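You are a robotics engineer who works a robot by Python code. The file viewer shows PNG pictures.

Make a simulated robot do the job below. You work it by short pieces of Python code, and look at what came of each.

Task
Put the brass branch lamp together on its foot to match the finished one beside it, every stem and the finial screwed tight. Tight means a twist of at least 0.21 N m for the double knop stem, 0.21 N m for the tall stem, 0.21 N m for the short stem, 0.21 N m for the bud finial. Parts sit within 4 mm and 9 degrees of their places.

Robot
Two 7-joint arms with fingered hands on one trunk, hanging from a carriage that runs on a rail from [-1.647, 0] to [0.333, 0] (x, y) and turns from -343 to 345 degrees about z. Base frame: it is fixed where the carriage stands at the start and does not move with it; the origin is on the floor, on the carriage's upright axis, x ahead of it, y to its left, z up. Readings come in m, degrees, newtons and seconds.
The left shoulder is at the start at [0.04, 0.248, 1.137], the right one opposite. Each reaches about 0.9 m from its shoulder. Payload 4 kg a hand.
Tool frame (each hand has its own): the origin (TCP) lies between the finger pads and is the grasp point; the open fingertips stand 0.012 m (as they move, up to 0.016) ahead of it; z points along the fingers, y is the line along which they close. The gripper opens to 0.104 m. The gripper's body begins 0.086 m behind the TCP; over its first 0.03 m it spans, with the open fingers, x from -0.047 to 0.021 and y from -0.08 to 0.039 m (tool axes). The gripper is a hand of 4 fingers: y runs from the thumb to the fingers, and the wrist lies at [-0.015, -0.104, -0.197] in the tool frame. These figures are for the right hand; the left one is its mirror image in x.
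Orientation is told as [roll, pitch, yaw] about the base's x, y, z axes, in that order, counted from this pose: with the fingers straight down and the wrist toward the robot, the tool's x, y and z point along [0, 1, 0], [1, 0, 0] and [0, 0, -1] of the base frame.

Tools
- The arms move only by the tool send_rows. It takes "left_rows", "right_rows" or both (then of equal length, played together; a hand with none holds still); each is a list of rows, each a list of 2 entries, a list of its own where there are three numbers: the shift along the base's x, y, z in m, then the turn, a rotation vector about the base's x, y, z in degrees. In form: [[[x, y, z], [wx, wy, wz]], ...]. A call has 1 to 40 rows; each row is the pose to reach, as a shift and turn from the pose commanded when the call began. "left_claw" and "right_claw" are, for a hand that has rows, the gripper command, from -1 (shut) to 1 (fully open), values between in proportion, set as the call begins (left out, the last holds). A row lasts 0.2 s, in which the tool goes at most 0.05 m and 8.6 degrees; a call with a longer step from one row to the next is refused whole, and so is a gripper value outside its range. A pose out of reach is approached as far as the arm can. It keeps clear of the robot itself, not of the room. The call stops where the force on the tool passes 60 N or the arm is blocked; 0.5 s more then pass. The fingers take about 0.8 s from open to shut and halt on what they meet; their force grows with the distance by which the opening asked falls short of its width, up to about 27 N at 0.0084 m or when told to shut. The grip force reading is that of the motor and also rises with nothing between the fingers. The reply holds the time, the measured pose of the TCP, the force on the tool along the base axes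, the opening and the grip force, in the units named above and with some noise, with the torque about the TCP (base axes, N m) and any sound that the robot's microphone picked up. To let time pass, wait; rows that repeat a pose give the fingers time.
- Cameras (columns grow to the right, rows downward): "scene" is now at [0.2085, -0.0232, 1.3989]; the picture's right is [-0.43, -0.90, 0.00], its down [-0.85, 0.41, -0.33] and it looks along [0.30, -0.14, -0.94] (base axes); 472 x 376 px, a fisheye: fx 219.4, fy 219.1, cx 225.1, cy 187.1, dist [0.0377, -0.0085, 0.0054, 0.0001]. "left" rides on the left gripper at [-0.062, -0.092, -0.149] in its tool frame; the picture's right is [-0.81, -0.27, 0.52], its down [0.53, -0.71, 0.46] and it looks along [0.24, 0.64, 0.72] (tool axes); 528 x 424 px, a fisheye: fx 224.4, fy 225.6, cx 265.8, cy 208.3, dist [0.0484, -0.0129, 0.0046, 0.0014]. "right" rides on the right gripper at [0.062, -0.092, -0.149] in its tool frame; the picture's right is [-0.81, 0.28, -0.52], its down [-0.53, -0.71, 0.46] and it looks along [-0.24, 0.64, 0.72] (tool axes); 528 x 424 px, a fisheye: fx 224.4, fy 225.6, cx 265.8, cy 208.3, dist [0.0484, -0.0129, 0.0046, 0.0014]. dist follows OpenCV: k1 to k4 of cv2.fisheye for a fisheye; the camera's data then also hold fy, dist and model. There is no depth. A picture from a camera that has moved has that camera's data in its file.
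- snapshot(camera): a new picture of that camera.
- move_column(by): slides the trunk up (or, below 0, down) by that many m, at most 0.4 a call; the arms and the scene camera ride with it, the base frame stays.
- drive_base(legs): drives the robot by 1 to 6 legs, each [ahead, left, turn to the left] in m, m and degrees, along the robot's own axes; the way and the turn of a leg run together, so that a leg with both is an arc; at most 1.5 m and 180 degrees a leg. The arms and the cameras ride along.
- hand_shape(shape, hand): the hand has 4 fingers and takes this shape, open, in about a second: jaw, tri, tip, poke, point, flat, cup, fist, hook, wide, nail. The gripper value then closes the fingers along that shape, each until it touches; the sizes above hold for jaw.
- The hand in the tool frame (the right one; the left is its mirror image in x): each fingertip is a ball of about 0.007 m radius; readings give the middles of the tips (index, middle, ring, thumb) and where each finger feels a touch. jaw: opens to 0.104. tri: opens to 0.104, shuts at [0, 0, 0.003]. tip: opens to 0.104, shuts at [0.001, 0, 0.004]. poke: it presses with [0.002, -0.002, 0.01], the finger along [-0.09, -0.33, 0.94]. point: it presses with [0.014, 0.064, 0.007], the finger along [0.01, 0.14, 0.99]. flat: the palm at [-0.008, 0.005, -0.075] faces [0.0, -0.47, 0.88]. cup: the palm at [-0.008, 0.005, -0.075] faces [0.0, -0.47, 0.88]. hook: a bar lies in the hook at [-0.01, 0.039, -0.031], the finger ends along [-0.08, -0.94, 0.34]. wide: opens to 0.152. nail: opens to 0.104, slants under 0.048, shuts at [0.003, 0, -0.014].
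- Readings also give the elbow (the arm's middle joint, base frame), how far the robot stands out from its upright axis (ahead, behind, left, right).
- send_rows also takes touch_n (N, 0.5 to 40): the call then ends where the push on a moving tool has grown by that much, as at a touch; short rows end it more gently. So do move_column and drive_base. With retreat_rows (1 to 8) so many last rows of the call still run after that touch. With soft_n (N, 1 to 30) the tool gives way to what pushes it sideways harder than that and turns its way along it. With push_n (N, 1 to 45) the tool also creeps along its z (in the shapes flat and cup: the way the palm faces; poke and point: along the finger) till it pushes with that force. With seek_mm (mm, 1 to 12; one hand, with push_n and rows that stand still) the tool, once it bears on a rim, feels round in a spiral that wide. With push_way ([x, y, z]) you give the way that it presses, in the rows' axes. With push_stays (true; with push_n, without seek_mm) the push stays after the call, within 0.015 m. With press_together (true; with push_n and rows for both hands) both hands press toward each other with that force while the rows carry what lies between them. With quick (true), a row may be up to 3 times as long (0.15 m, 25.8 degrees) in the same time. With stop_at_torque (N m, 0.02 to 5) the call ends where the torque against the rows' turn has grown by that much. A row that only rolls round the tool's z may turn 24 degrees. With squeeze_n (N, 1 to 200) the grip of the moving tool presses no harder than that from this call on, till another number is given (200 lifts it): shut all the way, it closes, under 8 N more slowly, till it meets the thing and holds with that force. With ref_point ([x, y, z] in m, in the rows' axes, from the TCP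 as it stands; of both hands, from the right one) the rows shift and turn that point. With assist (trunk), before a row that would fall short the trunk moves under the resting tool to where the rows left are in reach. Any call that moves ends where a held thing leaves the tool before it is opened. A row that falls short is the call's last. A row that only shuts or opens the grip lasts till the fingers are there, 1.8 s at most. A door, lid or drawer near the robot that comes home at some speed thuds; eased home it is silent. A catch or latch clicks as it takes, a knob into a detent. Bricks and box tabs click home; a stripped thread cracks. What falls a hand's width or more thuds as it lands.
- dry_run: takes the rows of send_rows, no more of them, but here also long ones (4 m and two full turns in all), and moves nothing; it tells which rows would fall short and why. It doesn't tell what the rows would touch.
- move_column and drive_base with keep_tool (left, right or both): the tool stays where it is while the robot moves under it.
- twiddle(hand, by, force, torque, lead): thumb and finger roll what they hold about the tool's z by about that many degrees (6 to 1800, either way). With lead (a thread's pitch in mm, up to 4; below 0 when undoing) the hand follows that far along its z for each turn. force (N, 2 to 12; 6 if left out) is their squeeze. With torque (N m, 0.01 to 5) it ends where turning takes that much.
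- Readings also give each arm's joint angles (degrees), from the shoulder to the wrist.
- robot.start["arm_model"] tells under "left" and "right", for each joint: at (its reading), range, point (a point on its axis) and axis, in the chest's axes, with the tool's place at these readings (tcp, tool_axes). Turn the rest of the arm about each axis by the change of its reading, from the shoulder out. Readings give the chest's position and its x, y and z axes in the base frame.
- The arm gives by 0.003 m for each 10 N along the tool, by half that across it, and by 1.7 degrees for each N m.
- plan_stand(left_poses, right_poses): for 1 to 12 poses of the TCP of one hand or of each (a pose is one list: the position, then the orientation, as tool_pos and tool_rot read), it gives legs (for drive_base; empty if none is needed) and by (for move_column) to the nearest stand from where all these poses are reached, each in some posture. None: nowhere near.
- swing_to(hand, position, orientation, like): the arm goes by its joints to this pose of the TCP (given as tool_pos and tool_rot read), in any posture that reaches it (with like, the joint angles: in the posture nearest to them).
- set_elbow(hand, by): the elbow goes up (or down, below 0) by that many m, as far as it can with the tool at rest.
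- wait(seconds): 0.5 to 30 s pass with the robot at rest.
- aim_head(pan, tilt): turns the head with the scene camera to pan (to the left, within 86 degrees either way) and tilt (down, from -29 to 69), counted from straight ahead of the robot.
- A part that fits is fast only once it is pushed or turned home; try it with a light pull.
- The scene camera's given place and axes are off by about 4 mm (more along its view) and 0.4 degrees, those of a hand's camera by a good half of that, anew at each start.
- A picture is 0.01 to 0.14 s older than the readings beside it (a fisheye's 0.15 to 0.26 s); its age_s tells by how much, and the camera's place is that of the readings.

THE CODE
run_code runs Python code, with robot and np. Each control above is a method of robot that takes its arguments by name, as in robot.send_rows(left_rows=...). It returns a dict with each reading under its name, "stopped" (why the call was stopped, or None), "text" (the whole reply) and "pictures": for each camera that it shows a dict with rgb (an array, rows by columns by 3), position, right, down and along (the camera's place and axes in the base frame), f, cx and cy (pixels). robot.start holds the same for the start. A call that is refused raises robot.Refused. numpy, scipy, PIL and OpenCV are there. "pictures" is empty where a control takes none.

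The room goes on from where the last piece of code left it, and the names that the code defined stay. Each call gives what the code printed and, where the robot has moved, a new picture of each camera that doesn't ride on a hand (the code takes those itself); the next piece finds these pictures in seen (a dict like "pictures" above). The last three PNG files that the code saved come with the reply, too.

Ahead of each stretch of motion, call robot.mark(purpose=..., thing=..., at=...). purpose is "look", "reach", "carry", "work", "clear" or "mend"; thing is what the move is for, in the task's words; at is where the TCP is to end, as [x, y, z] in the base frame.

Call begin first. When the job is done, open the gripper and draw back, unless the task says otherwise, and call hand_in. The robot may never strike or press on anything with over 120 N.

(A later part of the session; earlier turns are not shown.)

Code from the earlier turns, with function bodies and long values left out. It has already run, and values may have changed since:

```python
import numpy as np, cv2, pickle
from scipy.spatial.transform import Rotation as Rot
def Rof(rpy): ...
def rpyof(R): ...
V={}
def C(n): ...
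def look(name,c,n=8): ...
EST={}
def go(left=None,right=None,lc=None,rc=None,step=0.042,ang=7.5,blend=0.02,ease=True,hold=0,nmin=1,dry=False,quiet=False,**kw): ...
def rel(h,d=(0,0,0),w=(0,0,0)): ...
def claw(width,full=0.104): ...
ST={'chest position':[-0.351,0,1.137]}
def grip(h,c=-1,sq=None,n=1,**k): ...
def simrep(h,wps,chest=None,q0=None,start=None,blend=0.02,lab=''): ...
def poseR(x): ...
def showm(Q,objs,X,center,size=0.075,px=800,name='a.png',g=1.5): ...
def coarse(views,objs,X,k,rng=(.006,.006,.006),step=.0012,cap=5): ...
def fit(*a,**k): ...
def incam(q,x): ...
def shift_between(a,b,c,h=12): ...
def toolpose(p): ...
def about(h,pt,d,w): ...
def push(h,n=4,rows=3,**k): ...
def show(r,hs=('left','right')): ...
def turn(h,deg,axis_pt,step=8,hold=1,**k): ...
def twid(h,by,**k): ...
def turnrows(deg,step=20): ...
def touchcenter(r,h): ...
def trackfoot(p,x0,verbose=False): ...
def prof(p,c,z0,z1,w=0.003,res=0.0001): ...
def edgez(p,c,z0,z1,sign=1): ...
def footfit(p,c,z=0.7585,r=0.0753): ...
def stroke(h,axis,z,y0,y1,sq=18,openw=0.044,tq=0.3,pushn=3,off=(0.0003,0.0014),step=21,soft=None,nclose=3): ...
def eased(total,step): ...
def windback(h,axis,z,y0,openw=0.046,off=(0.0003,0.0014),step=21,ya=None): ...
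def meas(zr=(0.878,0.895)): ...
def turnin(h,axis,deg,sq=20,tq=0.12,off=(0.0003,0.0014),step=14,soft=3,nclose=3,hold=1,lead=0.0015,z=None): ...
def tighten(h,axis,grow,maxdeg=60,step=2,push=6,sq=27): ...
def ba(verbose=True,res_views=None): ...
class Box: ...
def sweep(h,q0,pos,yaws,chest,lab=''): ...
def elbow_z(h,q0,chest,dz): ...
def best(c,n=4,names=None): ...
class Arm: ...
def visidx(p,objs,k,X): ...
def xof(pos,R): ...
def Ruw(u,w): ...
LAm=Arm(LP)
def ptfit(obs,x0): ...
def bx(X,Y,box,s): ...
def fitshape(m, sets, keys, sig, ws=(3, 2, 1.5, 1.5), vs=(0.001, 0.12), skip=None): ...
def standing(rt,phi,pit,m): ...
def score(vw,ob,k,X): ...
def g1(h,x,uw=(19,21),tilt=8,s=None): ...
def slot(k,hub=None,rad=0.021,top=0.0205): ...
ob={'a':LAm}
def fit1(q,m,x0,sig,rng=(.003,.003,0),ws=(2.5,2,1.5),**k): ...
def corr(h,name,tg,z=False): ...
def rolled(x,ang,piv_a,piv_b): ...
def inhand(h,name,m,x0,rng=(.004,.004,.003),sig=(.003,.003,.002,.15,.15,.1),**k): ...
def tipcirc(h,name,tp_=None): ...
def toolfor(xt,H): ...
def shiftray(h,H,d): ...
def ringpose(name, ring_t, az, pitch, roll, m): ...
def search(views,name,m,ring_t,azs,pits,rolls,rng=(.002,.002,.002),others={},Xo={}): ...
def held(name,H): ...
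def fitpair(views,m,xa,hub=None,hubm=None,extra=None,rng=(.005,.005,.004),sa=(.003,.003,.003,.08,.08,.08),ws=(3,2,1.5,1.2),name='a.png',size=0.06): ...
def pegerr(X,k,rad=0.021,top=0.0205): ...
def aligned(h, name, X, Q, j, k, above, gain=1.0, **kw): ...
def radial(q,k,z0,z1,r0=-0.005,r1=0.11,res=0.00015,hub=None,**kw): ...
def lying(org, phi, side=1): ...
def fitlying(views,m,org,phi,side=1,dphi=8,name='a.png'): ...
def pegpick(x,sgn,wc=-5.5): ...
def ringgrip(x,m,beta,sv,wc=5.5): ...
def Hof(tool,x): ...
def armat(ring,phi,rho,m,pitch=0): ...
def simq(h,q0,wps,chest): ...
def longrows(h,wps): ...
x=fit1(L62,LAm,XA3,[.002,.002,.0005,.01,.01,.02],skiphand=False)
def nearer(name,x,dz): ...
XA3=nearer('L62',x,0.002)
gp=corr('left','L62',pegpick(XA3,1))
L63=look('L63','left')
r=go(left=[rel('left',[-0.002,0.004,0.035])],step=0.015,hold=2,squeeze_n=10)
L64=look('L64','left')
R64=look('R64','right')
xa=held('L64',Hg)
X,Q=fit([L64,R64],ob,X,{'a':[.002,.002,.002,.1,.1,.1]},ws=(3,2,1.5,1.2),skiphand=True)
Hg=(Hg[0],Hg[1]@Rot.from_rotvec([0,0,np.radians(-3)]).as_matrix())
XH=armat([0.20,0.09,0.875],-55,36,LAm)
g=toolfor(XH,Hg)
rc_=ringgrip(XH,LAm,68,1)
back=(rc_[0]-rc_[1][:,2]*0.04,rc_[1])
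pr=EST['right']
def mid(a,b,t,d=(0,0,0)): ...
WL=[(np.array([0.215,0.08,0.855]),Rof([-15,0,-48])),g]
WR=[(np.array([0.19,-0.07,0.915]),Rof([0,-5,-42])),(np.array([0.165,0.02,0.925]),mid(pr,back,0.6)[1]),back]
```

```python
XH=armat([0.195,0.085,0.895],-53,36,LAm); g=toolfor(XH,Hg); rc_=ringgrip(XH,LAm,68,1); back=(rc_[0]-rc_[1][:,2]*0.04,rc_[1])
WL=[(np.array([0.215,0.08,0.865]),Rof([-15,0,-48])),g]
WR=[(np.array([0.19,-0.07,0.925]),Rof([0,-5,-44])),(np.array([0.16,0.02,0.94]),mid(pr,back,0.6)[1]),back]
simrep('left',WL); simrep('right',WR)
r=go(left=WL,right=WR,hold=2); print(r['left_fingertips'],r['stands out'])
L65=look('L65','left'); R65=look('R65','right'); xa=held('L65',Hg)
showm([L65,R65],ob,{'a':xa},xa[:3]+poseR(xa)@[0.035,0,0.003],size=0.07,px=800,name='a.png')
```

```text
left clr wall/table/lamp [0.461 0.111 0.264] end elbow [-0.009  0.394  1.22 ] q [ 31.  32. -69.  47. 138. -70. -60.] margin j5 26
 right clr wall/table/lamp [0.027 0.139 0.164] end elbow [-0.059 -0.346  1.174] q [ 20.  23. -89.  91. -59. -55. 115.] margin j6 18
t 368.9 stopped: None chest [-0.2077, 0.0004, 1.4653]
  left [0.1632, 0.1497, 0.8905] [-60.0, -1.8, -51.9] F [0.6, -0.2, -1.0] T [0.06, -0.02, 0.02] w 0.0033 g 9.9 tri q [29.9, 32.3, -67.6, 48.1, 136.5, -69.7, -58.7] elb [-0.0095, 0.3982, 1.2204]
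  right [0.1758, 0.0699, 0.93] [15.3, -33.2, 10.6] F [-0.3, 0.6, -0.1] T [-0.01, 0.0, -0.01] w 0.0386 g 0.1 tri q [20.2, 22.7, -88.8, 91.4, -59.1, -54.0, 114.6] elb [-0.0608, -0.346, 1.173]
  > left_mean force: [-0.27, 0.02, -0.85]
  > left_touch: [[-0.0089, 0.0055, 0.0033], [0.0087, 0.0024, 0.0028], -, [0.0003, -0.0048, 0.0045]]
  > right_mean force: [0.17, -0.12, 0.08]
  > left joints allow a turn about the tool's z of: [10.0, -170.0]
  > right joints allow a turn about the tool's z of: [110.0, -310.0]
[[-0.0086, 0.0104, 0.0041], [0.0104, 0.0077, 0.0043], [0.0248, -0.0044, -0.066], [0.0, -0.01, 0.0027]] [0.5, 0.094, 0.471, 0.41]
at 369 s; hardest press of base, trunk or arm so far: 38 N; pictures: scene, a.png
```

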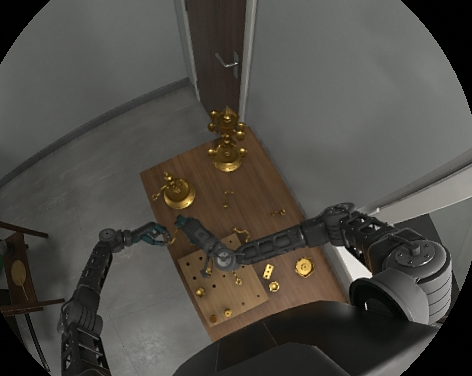

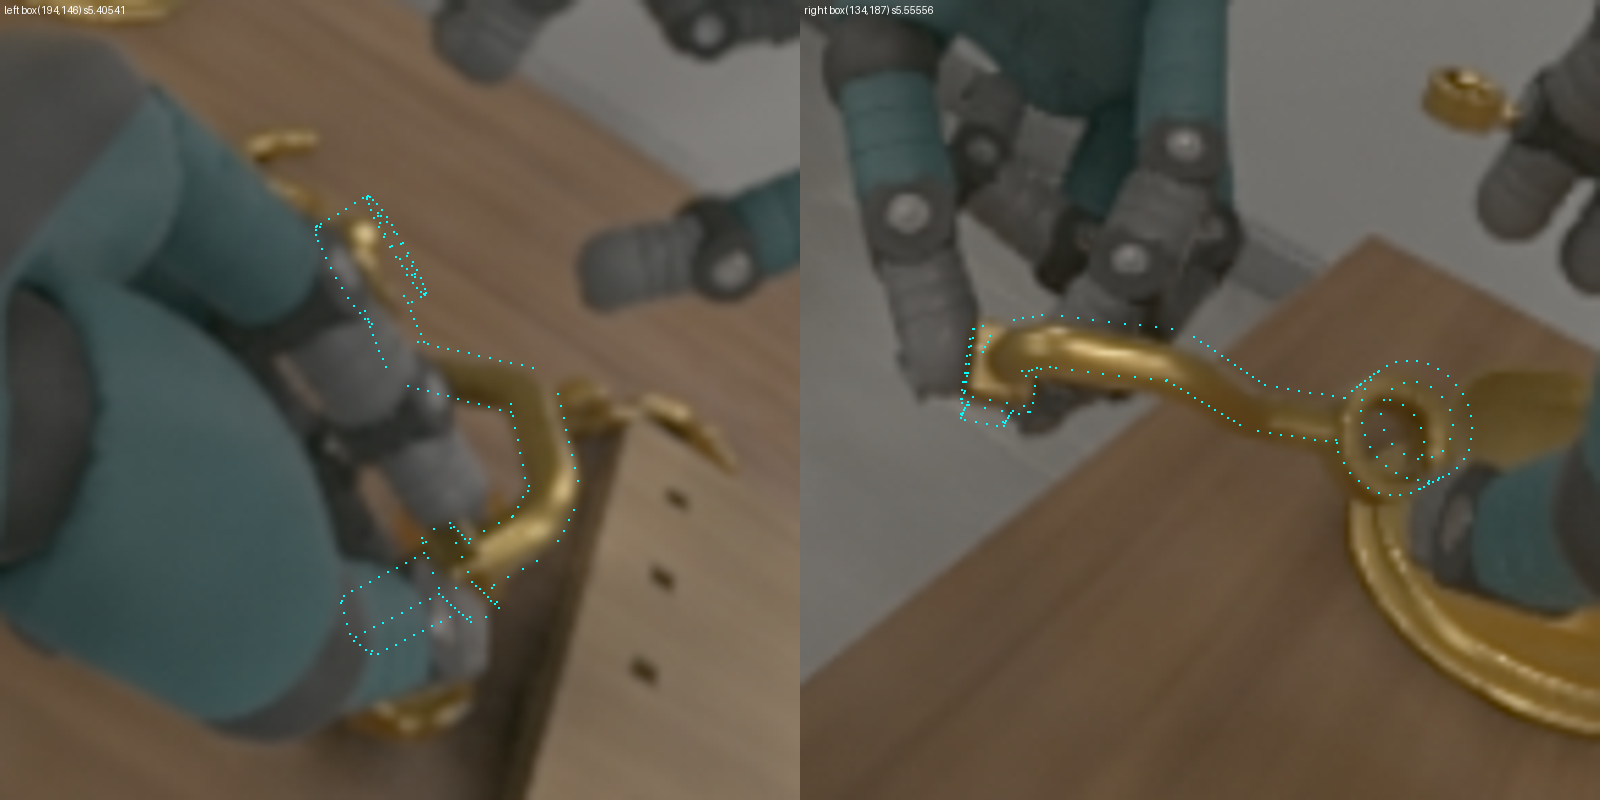

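```python
def rotabout(x,piv,rv):
    R=poseR(x); a=x[:3]+R@np.array(piv)/1e3; R2=R@Rot.from_rotvec(rv,degrees=True).as_matrix(); return xof(a-R2@np.array(piv)/1e3,R2)
def fitheld(views,m,xa,pits=(-3,0,3,6,9,12),yaws=(-6,-3,0,3,6),name='a.png',piv=(0,0,-5),rng=(.002,.002,.002),size=0.06,skiphand=True):
    ob_={'a':m}; o=[]
    for p_ in pits:
        for y_ in yaws:
            X=coarse(views,ob_,{'a':rotabout(xa,piv,[0,p_,y_])},'a',rng=rng,step=.001); o.append((score(views,ob_,'a',X),p_,y_,X['a']))
    o.sort(key=lambda t:-t[0]); print([(round(t[0]),)+t[1:3] for t in o[:4]])
    X,Q=fit(views,ob_,{'a':o[0][3]},{'a':[.002,.002,.002,.07,.07,.07]},ws=(2.5,2,1.5,1.2),skiphand=skiphand)
    showm(Q,ob_,X,X['a'][:3]+poseR(X['a'])@[m.par['uc']/2e3,0,0.003],size=size,px=800,name=name); return X['a'],Q
xa,Q=fitheld([L65,R65],LAm,xa); print(np.round(poseR(xa),3),np.round(poseR(XH),3))
```

```text
[(1260, 6, 0), (1240, 3, 0), (1220, 3, -3), (1212, 6, -3)]
  a [0.1549 0.143  0.8902] tilt [ 27.9 -27.5 -51.9] sd [0.8 0.9 0.8] [0.7 0.8 0.4]
  pts [(0, 'a', 80, 0.47), (1, 'a', 116, 0.32)]
[[ 0.637  0.631 -0.444]
 [-0.767  0.458 -0.45 ]
 [-0.081  0.627  0.775]] [[ 0.602  0.646 -0.469]
 [-0.799  0.487 -0.354]
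 [-0.     0.588  0.809]]
at 369 s; hardest press of base, trunk or arm so far: 38 N; pictures: a.png
```

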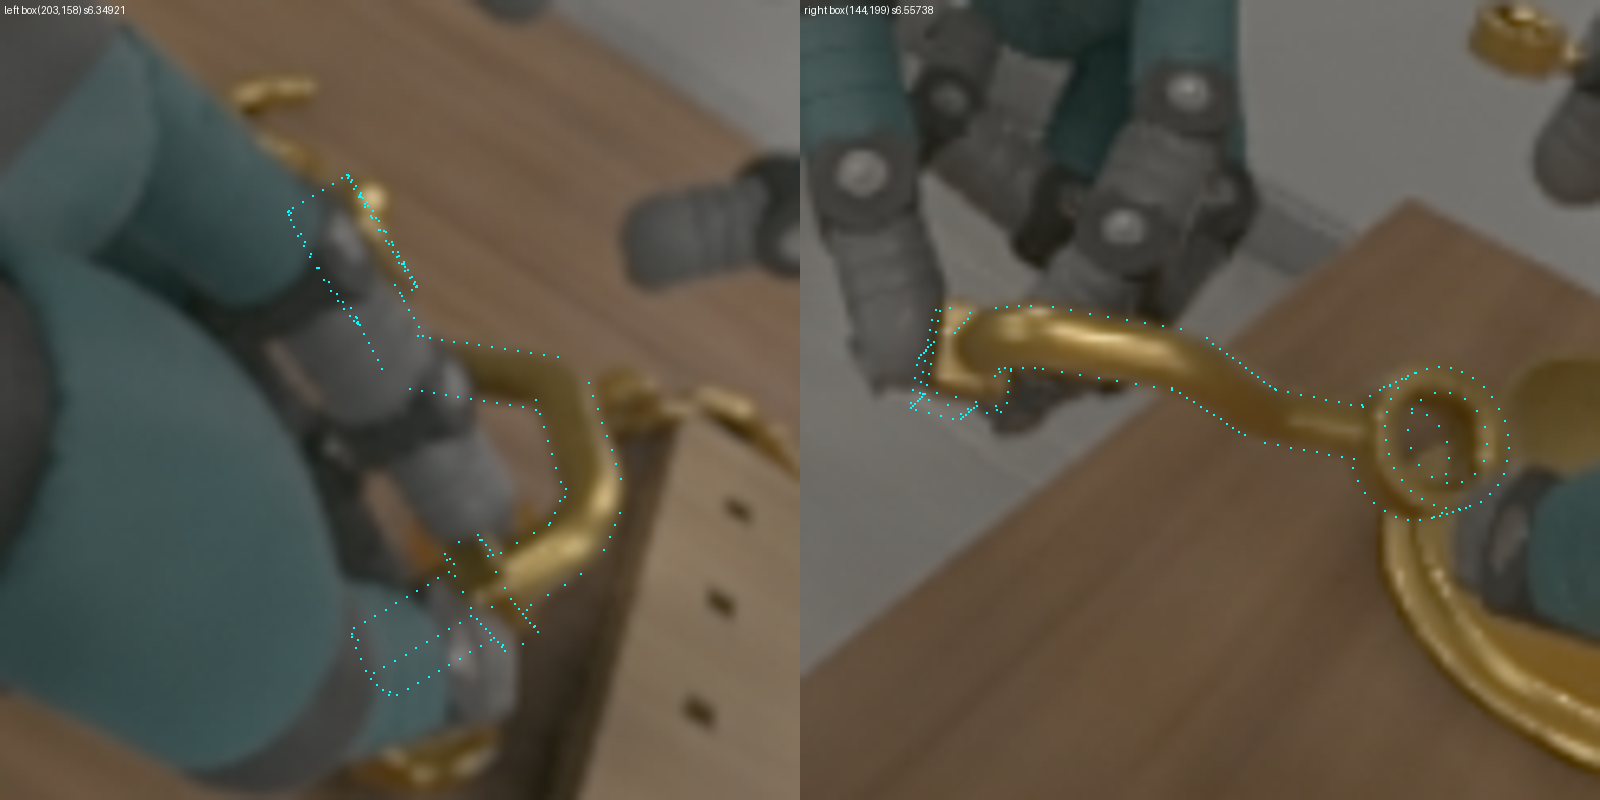

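```python
def viaview(h,name,q,tg):
    tp,tR=toolpose(V[name]); tp=tp+(q['position']-C(name)['position']); return (tg[0]+EST[h][0]-tp,tg[1])
rc_=viaview('right','R65',Q[1],ringgrip(xa,LAm,68,1,wc=6.0)); print(rc_[0],rpyof(rc_[1])); simrep('right',[rc_])
robot.mark(purpose='reach',thing='long arm, by the ring',at=[float(v) for v in rc_[0]])
r=go(right=[(rc_[0]-rc_[1][:,2]*0.022,rc_[1]),rc_],step=0.014,blend=0.008,hold=2)
L66=look('L66','left'); R66=look('R66','right')
xa,Q=fitheld([L66,R66],LAm,xa,pits=(-2,0,2),yaws=(-2,0,2))
tp,tR=toolpose(V['R66']); tp=tp+(Q[1]['position']-C('R66')['position']); print('ring in tool',np.round((xa[:3]+poseR(xa)@[.0708,0,.0065]-tp)@tR*1e3,1),np.round(tR.T@poseR(xa)[:,2],3))
```

```text
[0.1963 0.0852 0.8927] [ 21.794  -33.4393   9.4453]
 right clr wall/table/lamp [0.028 0.093 0.288] end elbow [-0.049 -0.32   1.17 ] q [ 22.  18. -90.  78. -67. -47. 131.] margin j7 41
t 370.6 stopped: None chest [-0.2076, 0.0004, 1.4653]
  right [0.1963, 0.0842, 0.8937] [21.8, -33.5, 9.5] F [-0.2, 0.3, -0.2] T [0.02, 0.01, -0.01] w 0.0386 g 0.1 tri q [21.4, 18.0, -88.9, 78.2, -68.0, -46.5, 130.7] elb [-0.0527, -0.3202, 1.1698]
  > right_mean force: [-0.23, -0.33, -0.13]
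  > right joints allow a turn about the tool's z of: [110.0, -140.0]
[(1336, 0, 0), (1319, 2, 2), (1301, 2, 0), (1289, 0, 2)]
  a [0.1553 0.1448 0.8916] tilt [ 29.8 -28.9 -51.7] sd [0.8 0.9 0.8] [0.6 0.7 0.3]
  pts [(0, 'a', 86, 0.43), (1, 'a', 116, 0.27)]
ring in tool [0.4 0.3 3.7] [-0.023 -0.031 -0.999]
at 371 s; hardest press of base, trunk or arm so far: 38 N; pictures: scene, a.png
```

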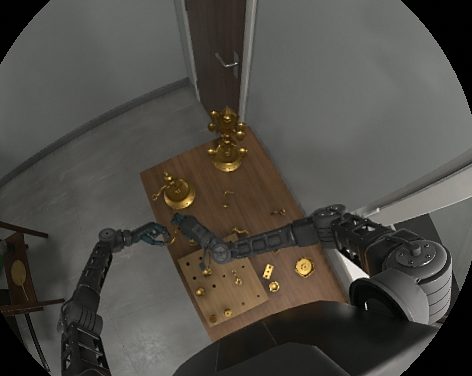

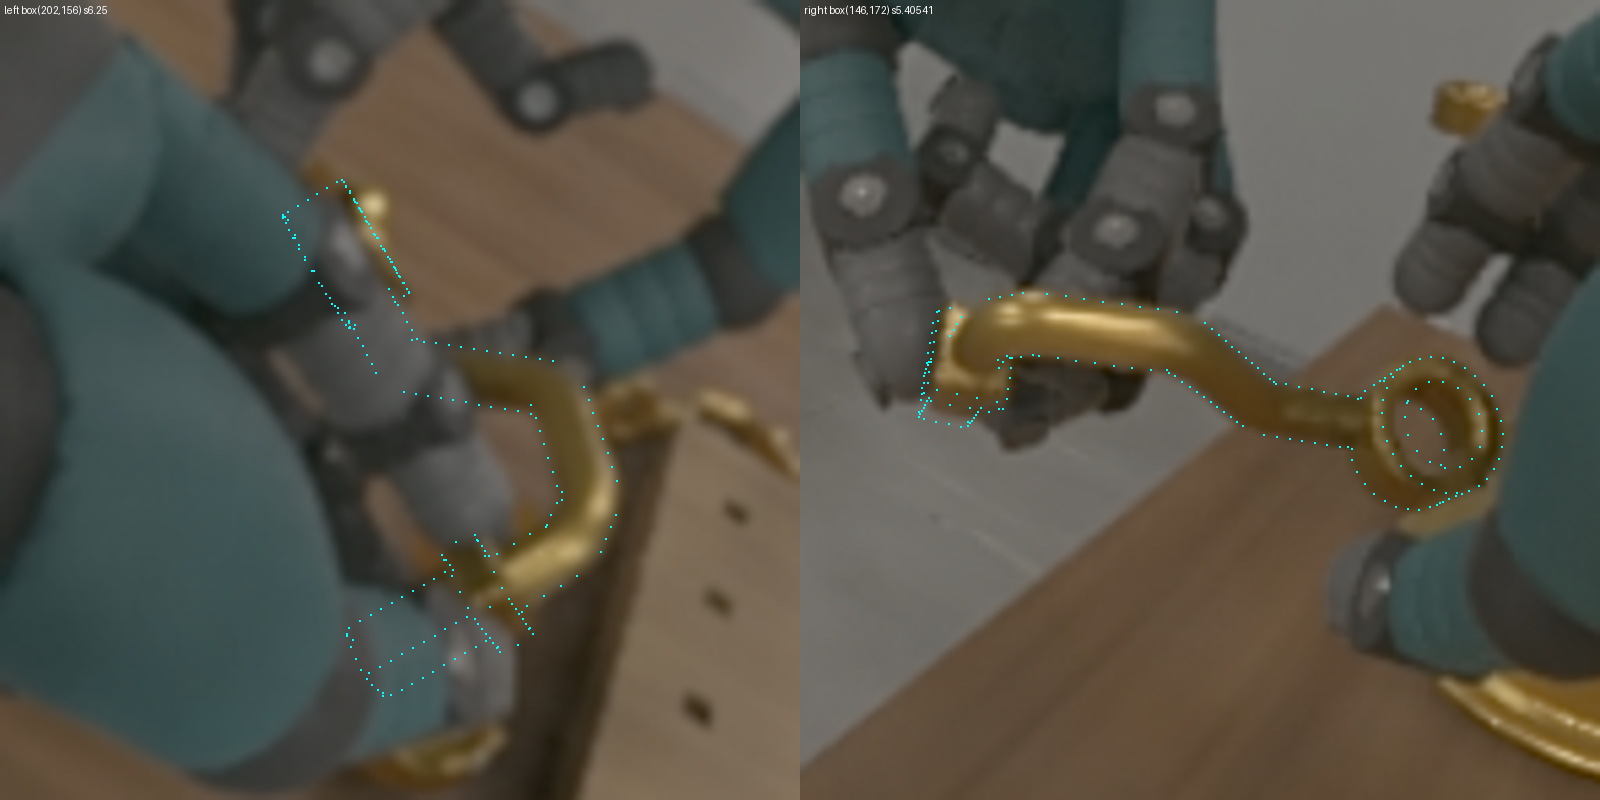

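```python
r=grip('right',-1,sq=8)
if r['right_width']>0.009 and r['right_finger_force']>5:
    robot.mark(purpose='clear',thing='long arm',at=[float(v) for v in EST['left'][0]-EST['left'][1][:,2]*0.04])
    r=grip('left',claw(0.03)); print(r['right_fingertips'],r['right_width'])
L67=look('L67','left'); R67=look('R67','right')
xa,Q=fitheld([L67,R67],LAm,xa,pits=(-4,-2,0,2),yaws=(-2,0,2),piv=(71,0,6))
tp,tR=toolpose(V['R67']); tp=tp+(Q[1]['position']-C('R67')['position']); HR=Hof((tp,tR),xa); print('ring in tool',np.round((HR[0]+HR[1]@[.0708,0,.0065])*1e3,1),np.round(HR[1][:,2],3))
```

```text
t 372.2 stopped: None chest [-0.2076, 0.0004, 1.4653]
  right [0.1963, 0.084, 0.8937] [21.7, -33.6, 9.4] F [-0.2, -0.5, 0.8] T [-0.01, 0.05, -0.01] w 0.0114 g 5.8 tri q [21.4, 18.0, -88.9, 78.2, -68.0, -46.5, 130.7] elb [-0.0554, -0.3214, 1.1682]
  > right_mean force: [0.08, -0.07, 0.16]
  > right_touch: [[0.0063, 0.0102, 0.0047], [-0.0057, 0.0082, 0.003], -, [0.0009, -0.0096, 0.003]]
  > right joints allow a turn about the tool's z of: [110.0, -140.0]
  tips [[0.0085, 0.0133, 0.0051], [-0.0087, 0.012, 0.0039], [-0.0251, -0.0067, -0.0572], [0.0002, -0.0138, 0.0035]]
t 373.7 stopped: None chest [-0.2076, 0.0004, 1.4653]
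  left [0.1637, 0.15, 0.8907] [-60.0, -1.9, -51.9] F [0.0, 1.0, 0.3] T [-0.01, -0.02, 0.02] w 0.0295 g 0.1 tri q [30.0, 32.3, -67.6, 47.9, 136.5, -69.8, -58.8] elb [-0.0095, 0.3982, 1.2204]
  > left_mean force: [0.09, 0.24, -0.44]
  > left joints allow a turn about the tool's z of: [10.0, -170.0]
  tips [[-0.0095, 0.022, 0.0042], [0.0086, 0.0222, 0.0032], [0.026, -0.007, -0.0551], [0.0008, -0.0223, 0.0025]]
[[0.0085, 0.015, 0.0038], [-0.0078, 0.0121, 0.0041], [-0.0247, -0.0045, -0.0652], [-0.001, -0.015, 0.0028]] 0.0116
[(1145, -4, 2), (1127, 2, 2), (1122, -2, 2), (1067, 0, 2)]
  a [0.1579 0.146  0.884 ] tilt [ 25.  -33.8 -51.7] sd [0.8 0.8 0.8] [0.6 0.7 0.4]
  pts [(0, 'a', 76, 0.26), (1, 'a', 79, 0.37)]
ring in tool [0.2 0.7 3. ] [ 0.071 -0.085 -0.994]
at 374 s; hardest press of base, trunk or arm so far: 38 N; pictures: scene, a.png
```

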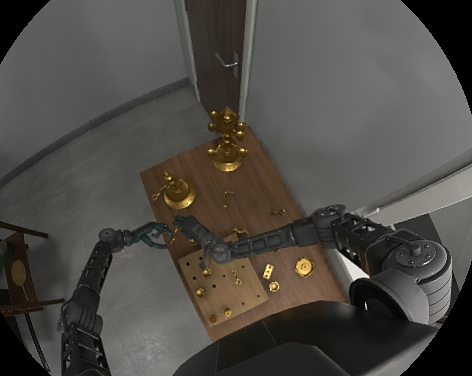

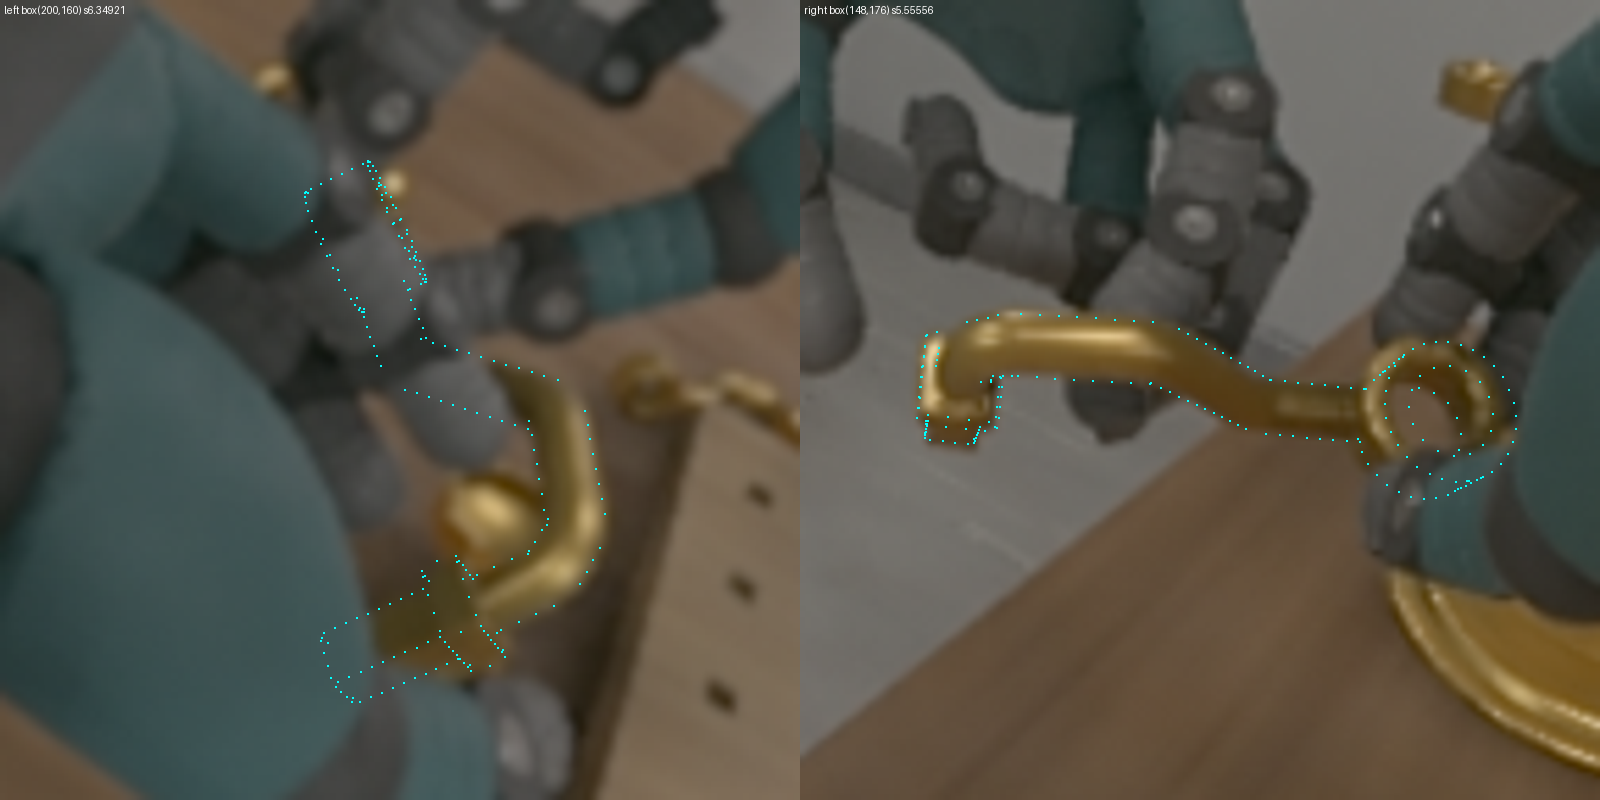

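```python
t3=toolfor(slot(3),HR); print(t3[0],rpyof(t3[1]))
pl=EST['left']; pr=EST['right']
out_=poseR(slot(3))[:,0]
WL=[(pl[0]-pl[1][:,2]*0.045,pl[1]),(np.array([0.215,0.175,0.905]),Rof([-25,0,-25])),(np.array([0.24,0.125,0.872]),Rof([0,0,5]))]
WR=[(pr[0]+[0.004,-0.008,0.004],pr[1]),mid(pr,(np.array([0.28,-0.055,0.96]),t3[1]),1.0),(t3[0]+[-0.02,-0.02,0.045],t3[1]),(t3[0]+out_*0.004+[0,0,0.03],t3[1])]
simrep('left',WL); simrep('right',WR)
robot.mark(purpose='carry',thing='long arm',at=[float(v) for v in t3[0]])
r=go(left=[WL[0]],step=0.025,quiet=True)
WR=WR[1:]; WL=WL[1:]
r=go(left=WL,right=WR,hold=2); print(r['right_fingertips'],r['stands out'])
L68=look('L68','left'); R68=look('R68','right'); xa=held('R68',HR)
X,Q=fitpair([R68,L68],LAm,xa); pegerr(X,3);
```

```text
[ 0.3999 -0.0482  0.9147] [ 4.1014  4.8899 -6.0841]
 left clr wall/table/lamp [0.49  0.154 0.325] end elbow [-0.083  0.385  1.182] q [ 13.  29. -58.  93.  -8. -59.  71.] margin j5 27
 right clr wall/table/lamp [-0.007  0.094  0.075] end elbow [ 0.074 -0.31   1.256] q [ 48.  16. -75.  66.  23. -57.  69.] margin j2 39
t 379.3 stopped: None chest [-0.2076, 0.0004, 1.4653]
  left [0.2382, 0.1257, 0.8714] [-0.2, -0.2, 5.0] F [0.4, -0.5, 0.4] T [0.01, -0.02, -0.01] w 0.0296 g 0.1 tri q [-4.1, 13.9, -31.5, 93.3, -16.8, -54.4, 47.4] elb [-0.1591, 0.3086, 1.1469]
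  right [0.4009, -0.0505, 0.943] [4.3, 5.0, -6.1] F [0.3, 0.2, -1.6] T [-0.02, 0.01, 0.0] w 0.0118 g 8.3 tri q [47.5, 15.4, -74.4, 65.4, 22.9, -56.5, 68.4] elb [0.0736, -0.3045, 1.2535]
  > left_mean force: [0.01, 0.09, 0.12]
  > right_mean force: [-0.12, 0.01, -0.78]
  > right_touch: [[0.0079, 0.0096, 0.004], [-0.0059, 0.0068, 0.005], -, [0.0019, -0.0086, 0.0024]]
  > left joints allow a turn about the tool's z of: [220.0, -50.0]
  > right joints allow a turn about the tool's z of: [60.0, -40.0]
[[0.0104, 0.0135, 0.004], [-0.0098, 0.0114, 0.0044], [-0.0247, -0.0045, -0.0652], [-0.0001, -0.0139, 0.0025]] [0.662, 0.094, 0.385, 0.385]
  a [0.3853 0.0168 0.9286] tilt [ -1.5   3.  -72.7] sd [1.  0.9 0.9] [0.4 0.5 0.3]
  hub [0.3732 0.0396 0.8837] tilt [ 0.1 -0.5 17.6] sd [1.  0.9 0.9] [0.2 0.2 0.2]
  ts [0.3724 0.0396 0.9052] tilt [0. 0. 0.] sd [1. 1. 1.] [0. 0. 0.]
  pts [(0, 'a', 172, 0.31), (0, 'hub', 171, 0.29), (1, 'a', 97, 0.36), (1, 'hub', 179, 0.35)]
tip off (u,v,w) mm [4.5 3.6 6.4] rot [-3.3 -0.5 -0.4]
at 379 s; hardest press of base, trunk or arm so far: 38 N; pictures: scene, a.png
```

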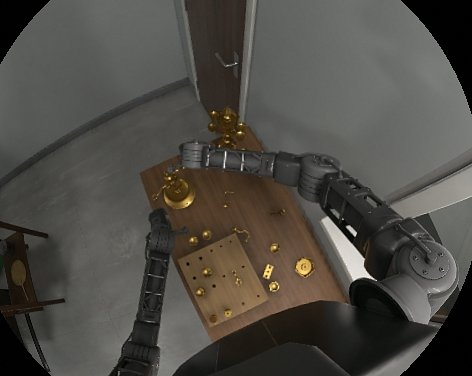

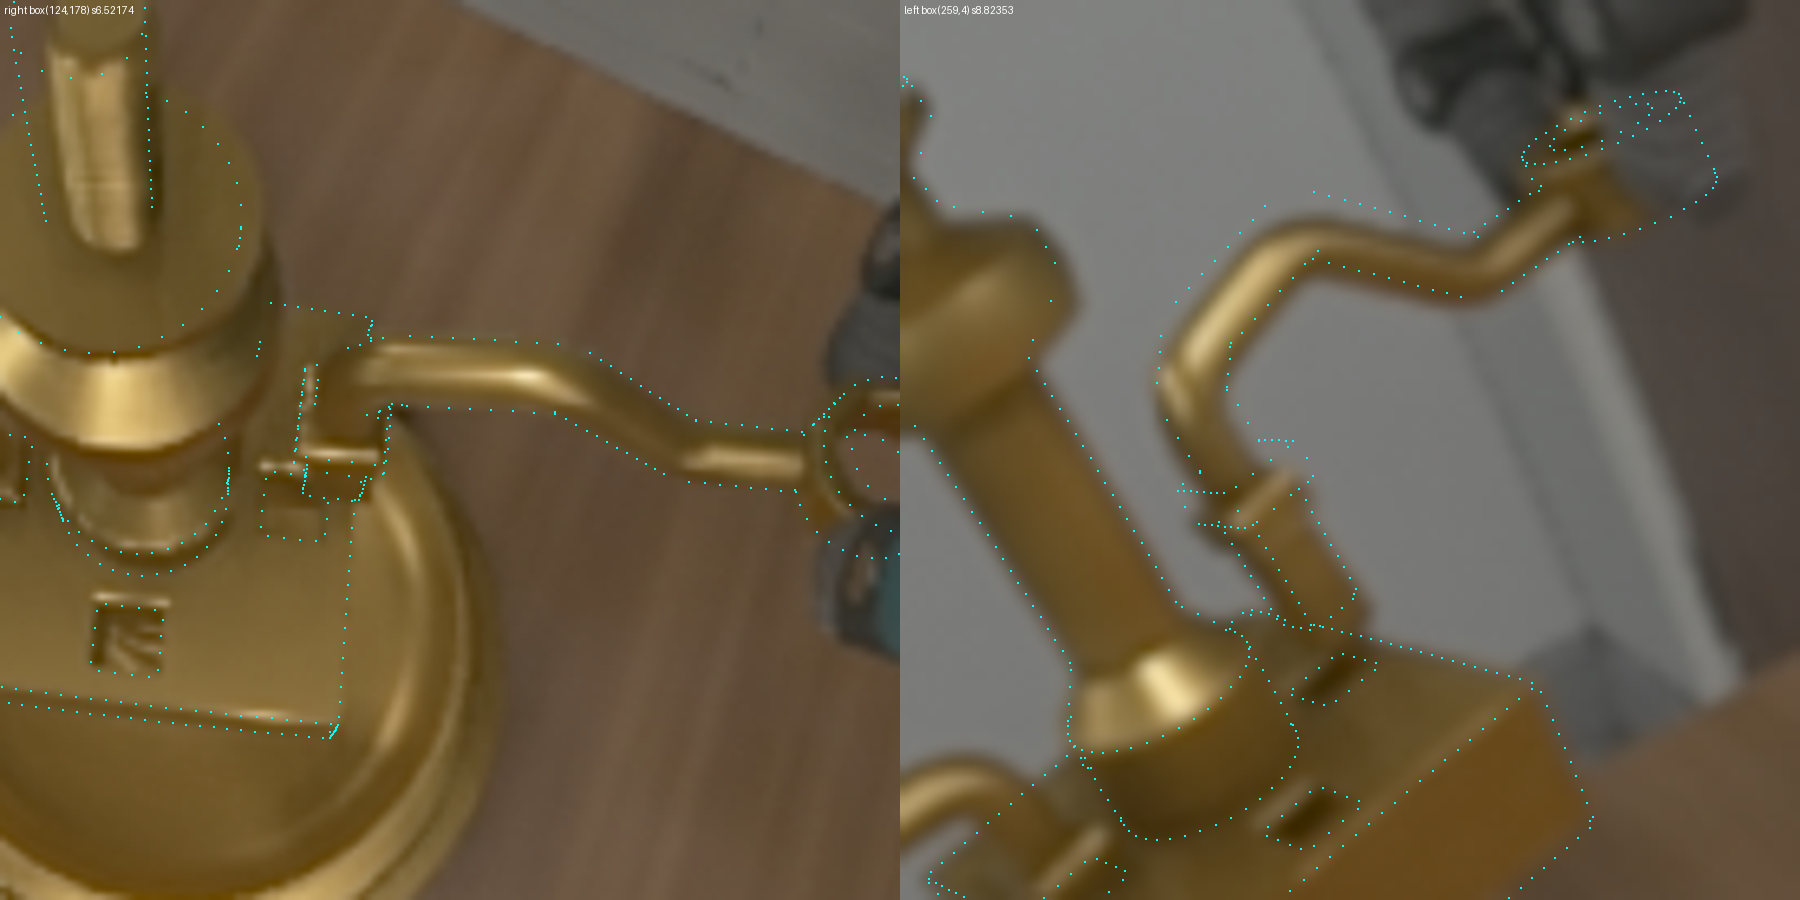

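```python
x0=X['a'].copy(); c=Q[0]['position']; d=x0[:3]-c; x0[:3]+=d/np.linalg.norm(d)*0.003
HUBX=X['hub'].copy()
X,Q=fitpair([R68,L68],LAm,x0,rng=None,ws=(2.5,2,1.5,1.2,1.2)); pegerr(X,3); print(ST['hardest press of base, trunk or arm so far'],ST['stops so far'])
```

```text
a [0.3861 0.0169 0.9251] tilt [ -4.2   2.9 -73.4] sd [1.  0.9 0.9] [0.4 0.5 0.3]
  hub [0.3733 0.0395 0.8832] tilt [ 0.1 -0.7 17.6] sd [1.  0.9 0.9] [0.2 0.2 0.2]
  ts [0.3732 0.0396 0.9042] tilt [0. 0. 0.] sd [1. 1. 1.] [0. 0. 0.]
  pts [(0, 'a', 177, 0.3), (0, 'hub', 170, 0.26), (1, 'a', 146, 0.26), (1, 'hub', 177, 0.36)]
tip off (u,v,w) mm [5.4 4.  3.4] rot [-4.  -3.2 -1. ]
38 N 1
at 379 s; hardest press of base, trunk or arm so far: 38 N; pictures: a.png
```

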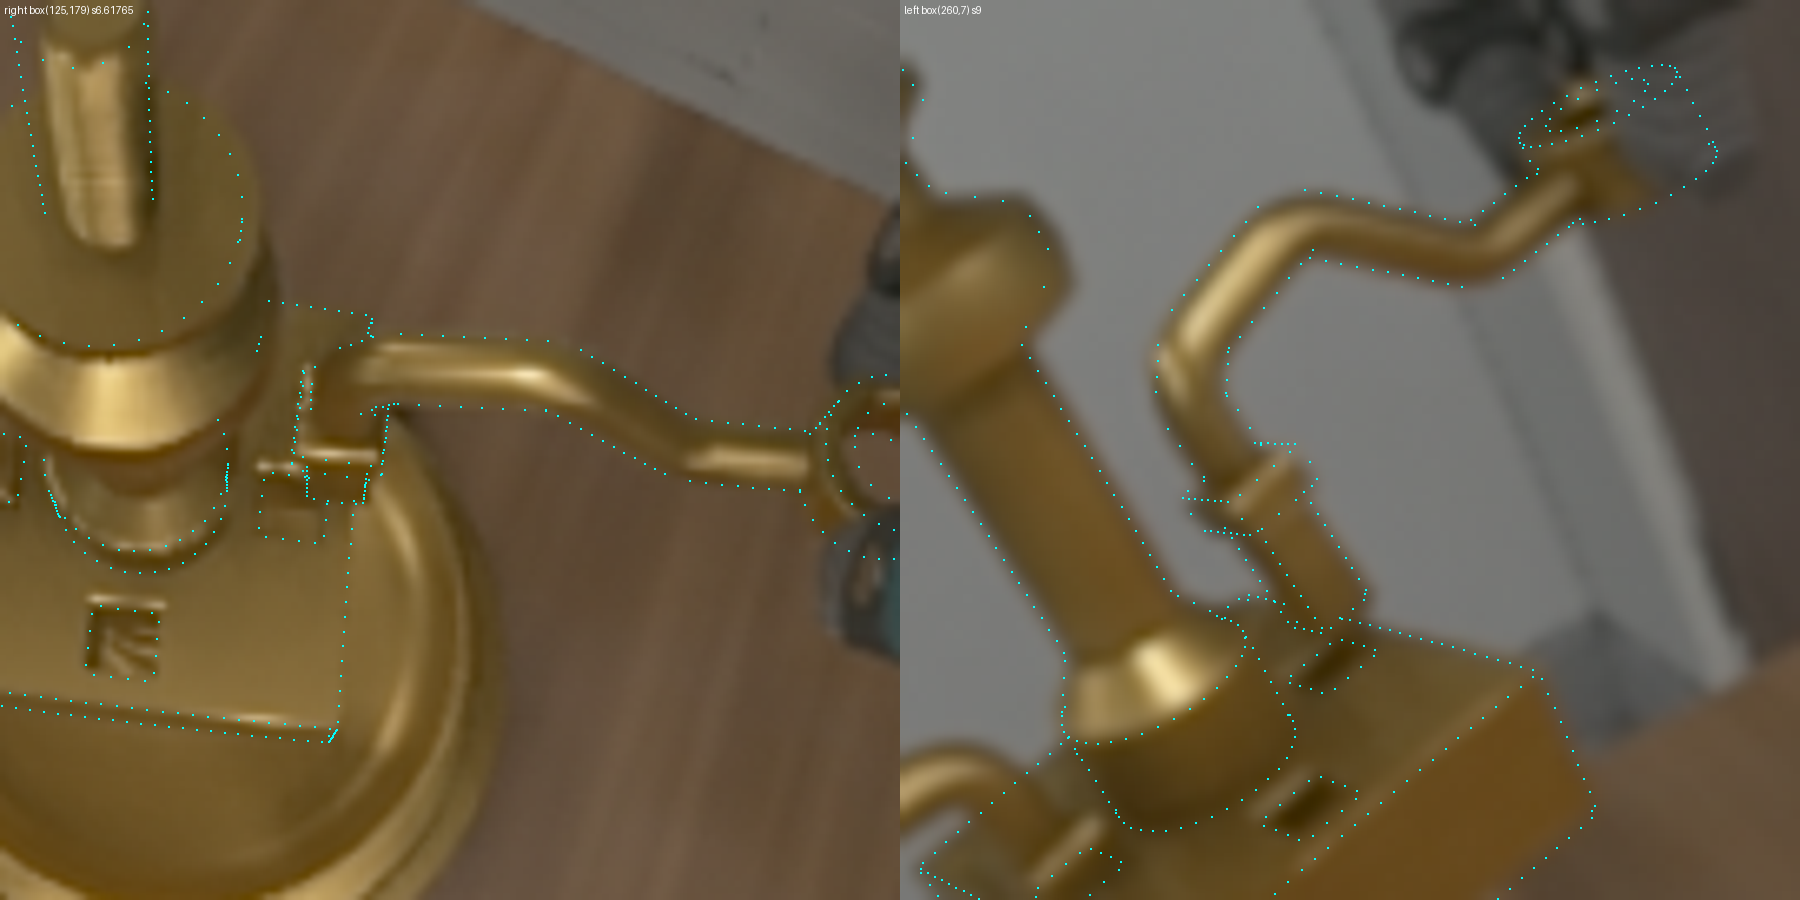

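```python
HUBX=np.array([0.3728,0.0396,0.8842,0,0,np.radians(17.7)])
tg,xa=aligned('right','R68',X,Q,0,3,0.0035); print(tg[0]-EST['right'][0],rpyof(tg[1]))
r=go(right=[tg],step=0.006,hold=2,touch_n=2)
L69=look('L69','left'); R69=look('R69','right')
X,Q=fitpair([R69,L69],LAm,xa,rng=(.002,.002,.002),ws=(2.5,2,1.5,1.2,1.2)); pegerr(X,3);
```

```text
tip off (u,v,w) mm [5.4 4.  3.4] rot [-4.  -3.2 -1. ]
[-0.006   0.0017 -0.0041] [ 8.6837  2.4843 -4.8146]
t 381.0 stopped: None chest [-0.2077, 0.0004, 1.4653]
  right [0.3946, -0.0504, 0.9387] [8.4, 2.8, -4.8] F [0.2, 0.0, -0.2] T [-0.04, -0.01, 0.0] w 0.0118 g 7.8 tri q [45.0, 18.4, -73.8, 69.1, 20.6, -51.7, 70.8] elb [0.0615, -0.3243, 1.2439]
  > right_mean force: [0.05, -0.02, -0.56]
  > right_touch: [[0.008, 0.0091, 0.0036], [-0.006, 0.0061, 0.0044], -, [0.002, -0.0087, 0.0028]]
  > right joints allow a turn about the tool's z of: [70.0, -40.0]
  a [0.3802 0.0181 0.9239] tilt [ -1.2  -0.7 -72.7] sd [1.  0.9 0.9] [0.4 0.5 0.3]
  hub [0.3735 0.0397 0.8838] tilt [-0.  0. 18.] sd [1.  0.9 0.9] [0.2 0.2 0.2]
  ts [0.3728 0.0396 0.9047] tilt [0. 0. 0.] sd [1. 1. 1.] [0. 0. 0.]
  pts [(0, 'a', 180, 0.29), (0, 'hub', 179, 0.32), (1, 'a', 152, 0.26), (1, 'hub', 168, 0.22)]
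tip off (u,v,w) mm [ 2.1 -0.3  1.6] rot [ 0.3 -1.3 -0.7]
at 381 s; hardest press of base, trunk or arm so far: 38 N; pictures: scene, a.png
```

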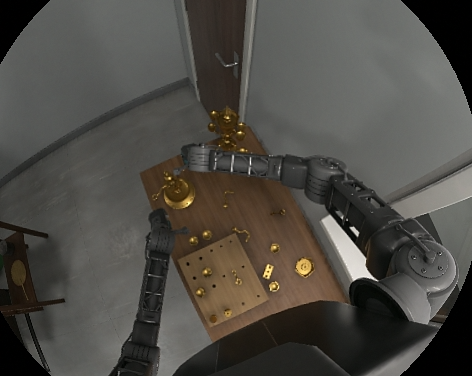

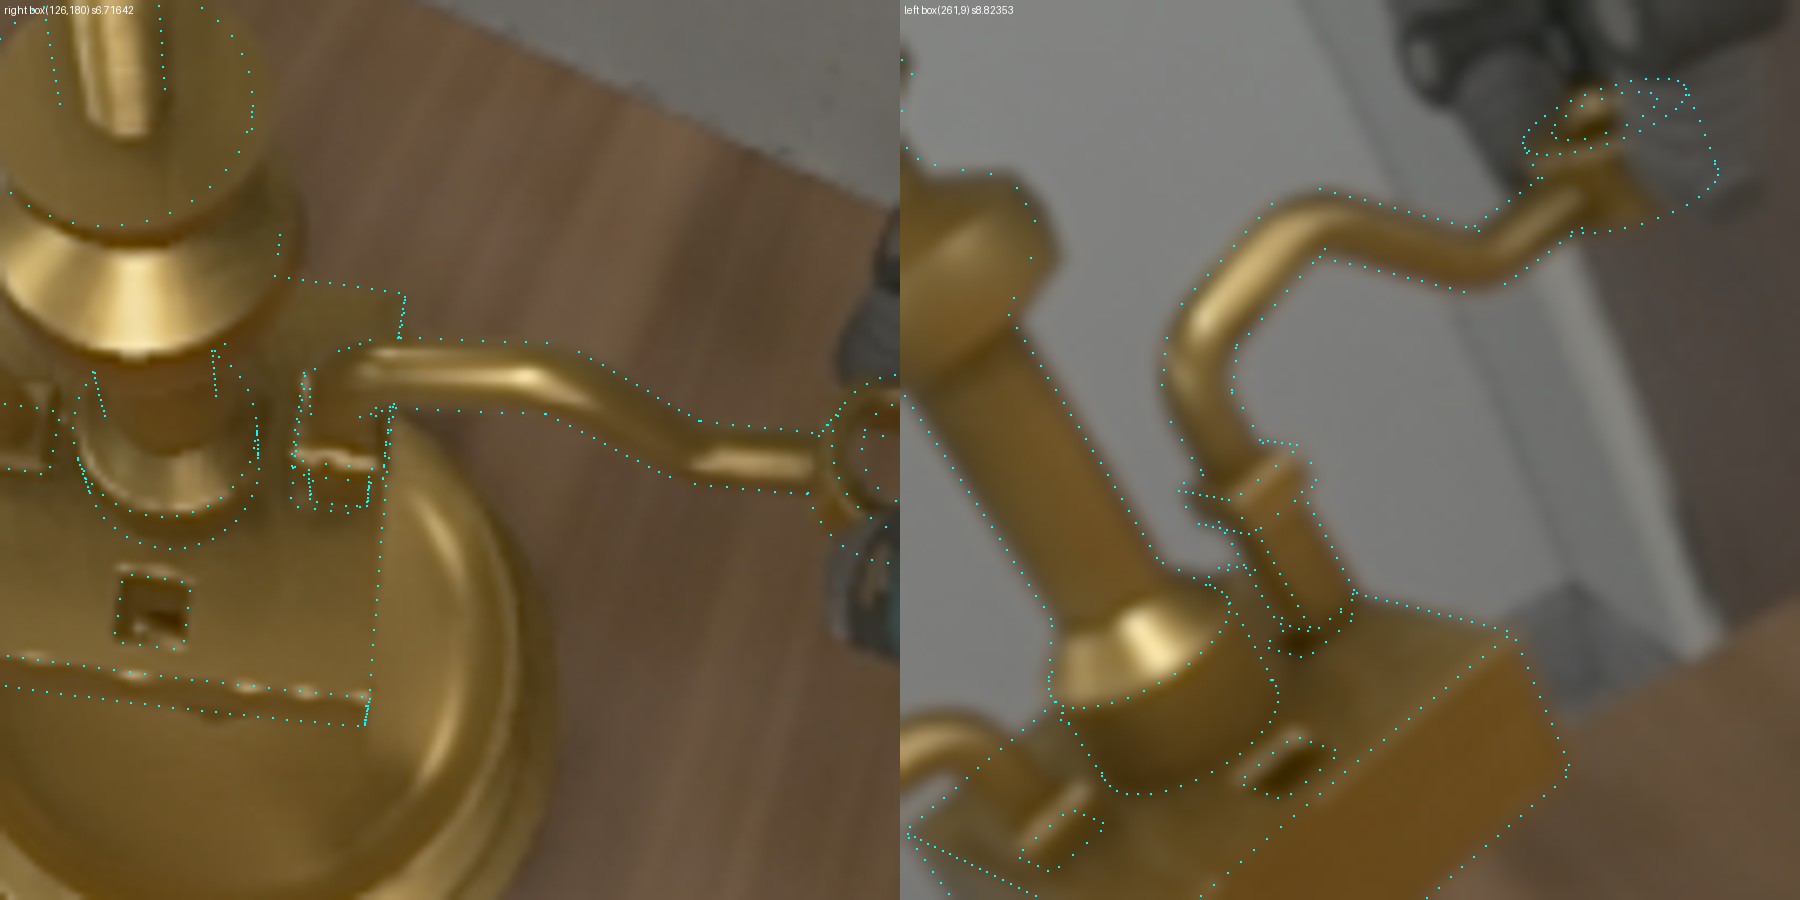

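```python
tip,s,Rs,Ra=pegerr(X,3)
d=Rs@np.array([-0.0022,0.0003,0])
r=go(right=[rel('right',d+[0,0,0.0005]),rel('right',d+[0,0,-0.0045])],step=0.002,blend=0.0003,hold=2,touch_n=2)
L70=look('L70','left'); R70=look('R70','right')
xa=X['a'].copy(); xa[:3]+=d+[0,0,-0.004]
X,Q=fitpair([R70,L70],LAm,xa,rng=(.002,.002,.003),ws=(2.5,2,1.5,1.2,1.2)); pegerr(X,3);
```

```text
tip off (u,v,w) mm [ 2.1 -0.3  1.6] rot [ 0.3 -1.3 -0.7]
t 382.8 stopped: None chest [-0.2077, 0.0004, 1.4653]
  right [0.3947, -0.0464, 0.9357] [8.4, 2.8, -4.7] F [-0.1, 1.2, 0.2] T [-0.04, 0.0, 0.0] w 0.012 g 8.0 tri q [44.8, 17.7, -73.8, 68.1, 20.2, -51.2, 70.9] elb [0.0626, -0.3225, 1.2427]
  > right_mean force: [-0.34, 0.17, -0.75]
  > right_touch: [[0.0074, 0.0092, 0.0042], [-0.0042, 0.0081, 0.0046], -, [0.0026, -0.0089, 0.0031]]
  > right joints allow a turn about the tool's z of: [70.0, -40.0]
  a [0.3794 0.0209 0.9191] tilt [ -2.7   1.  -73.1] sd [1.  0.9 0.9] [0.4 0.7 0.3]
  hub [0.3734 0.0397 0.8839] tilt [-0.  -0.1 18.1] sd [1.  0.9 0.9] [0.2 0.2 0.2]
  ts [0.3728 0.0396 0.9047] tilt [0. 0. 0.] sd [1. 1. 1.] [0. 0. 0.]
  pts [(0, 'a', 167, 0.32), (0, 'hub', 175, 0.26), (1, 'a', 145, 0.25), (1, 'hub', 168, 0.2)]
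tip off (u,v,w) mm [-0.5 -0.7 -3.3] rot [-1.8 -2.3 -1.2]
at 383 s; hardest press of base, trunk or arm so far: 38 N; pictures: scene, a.png
```

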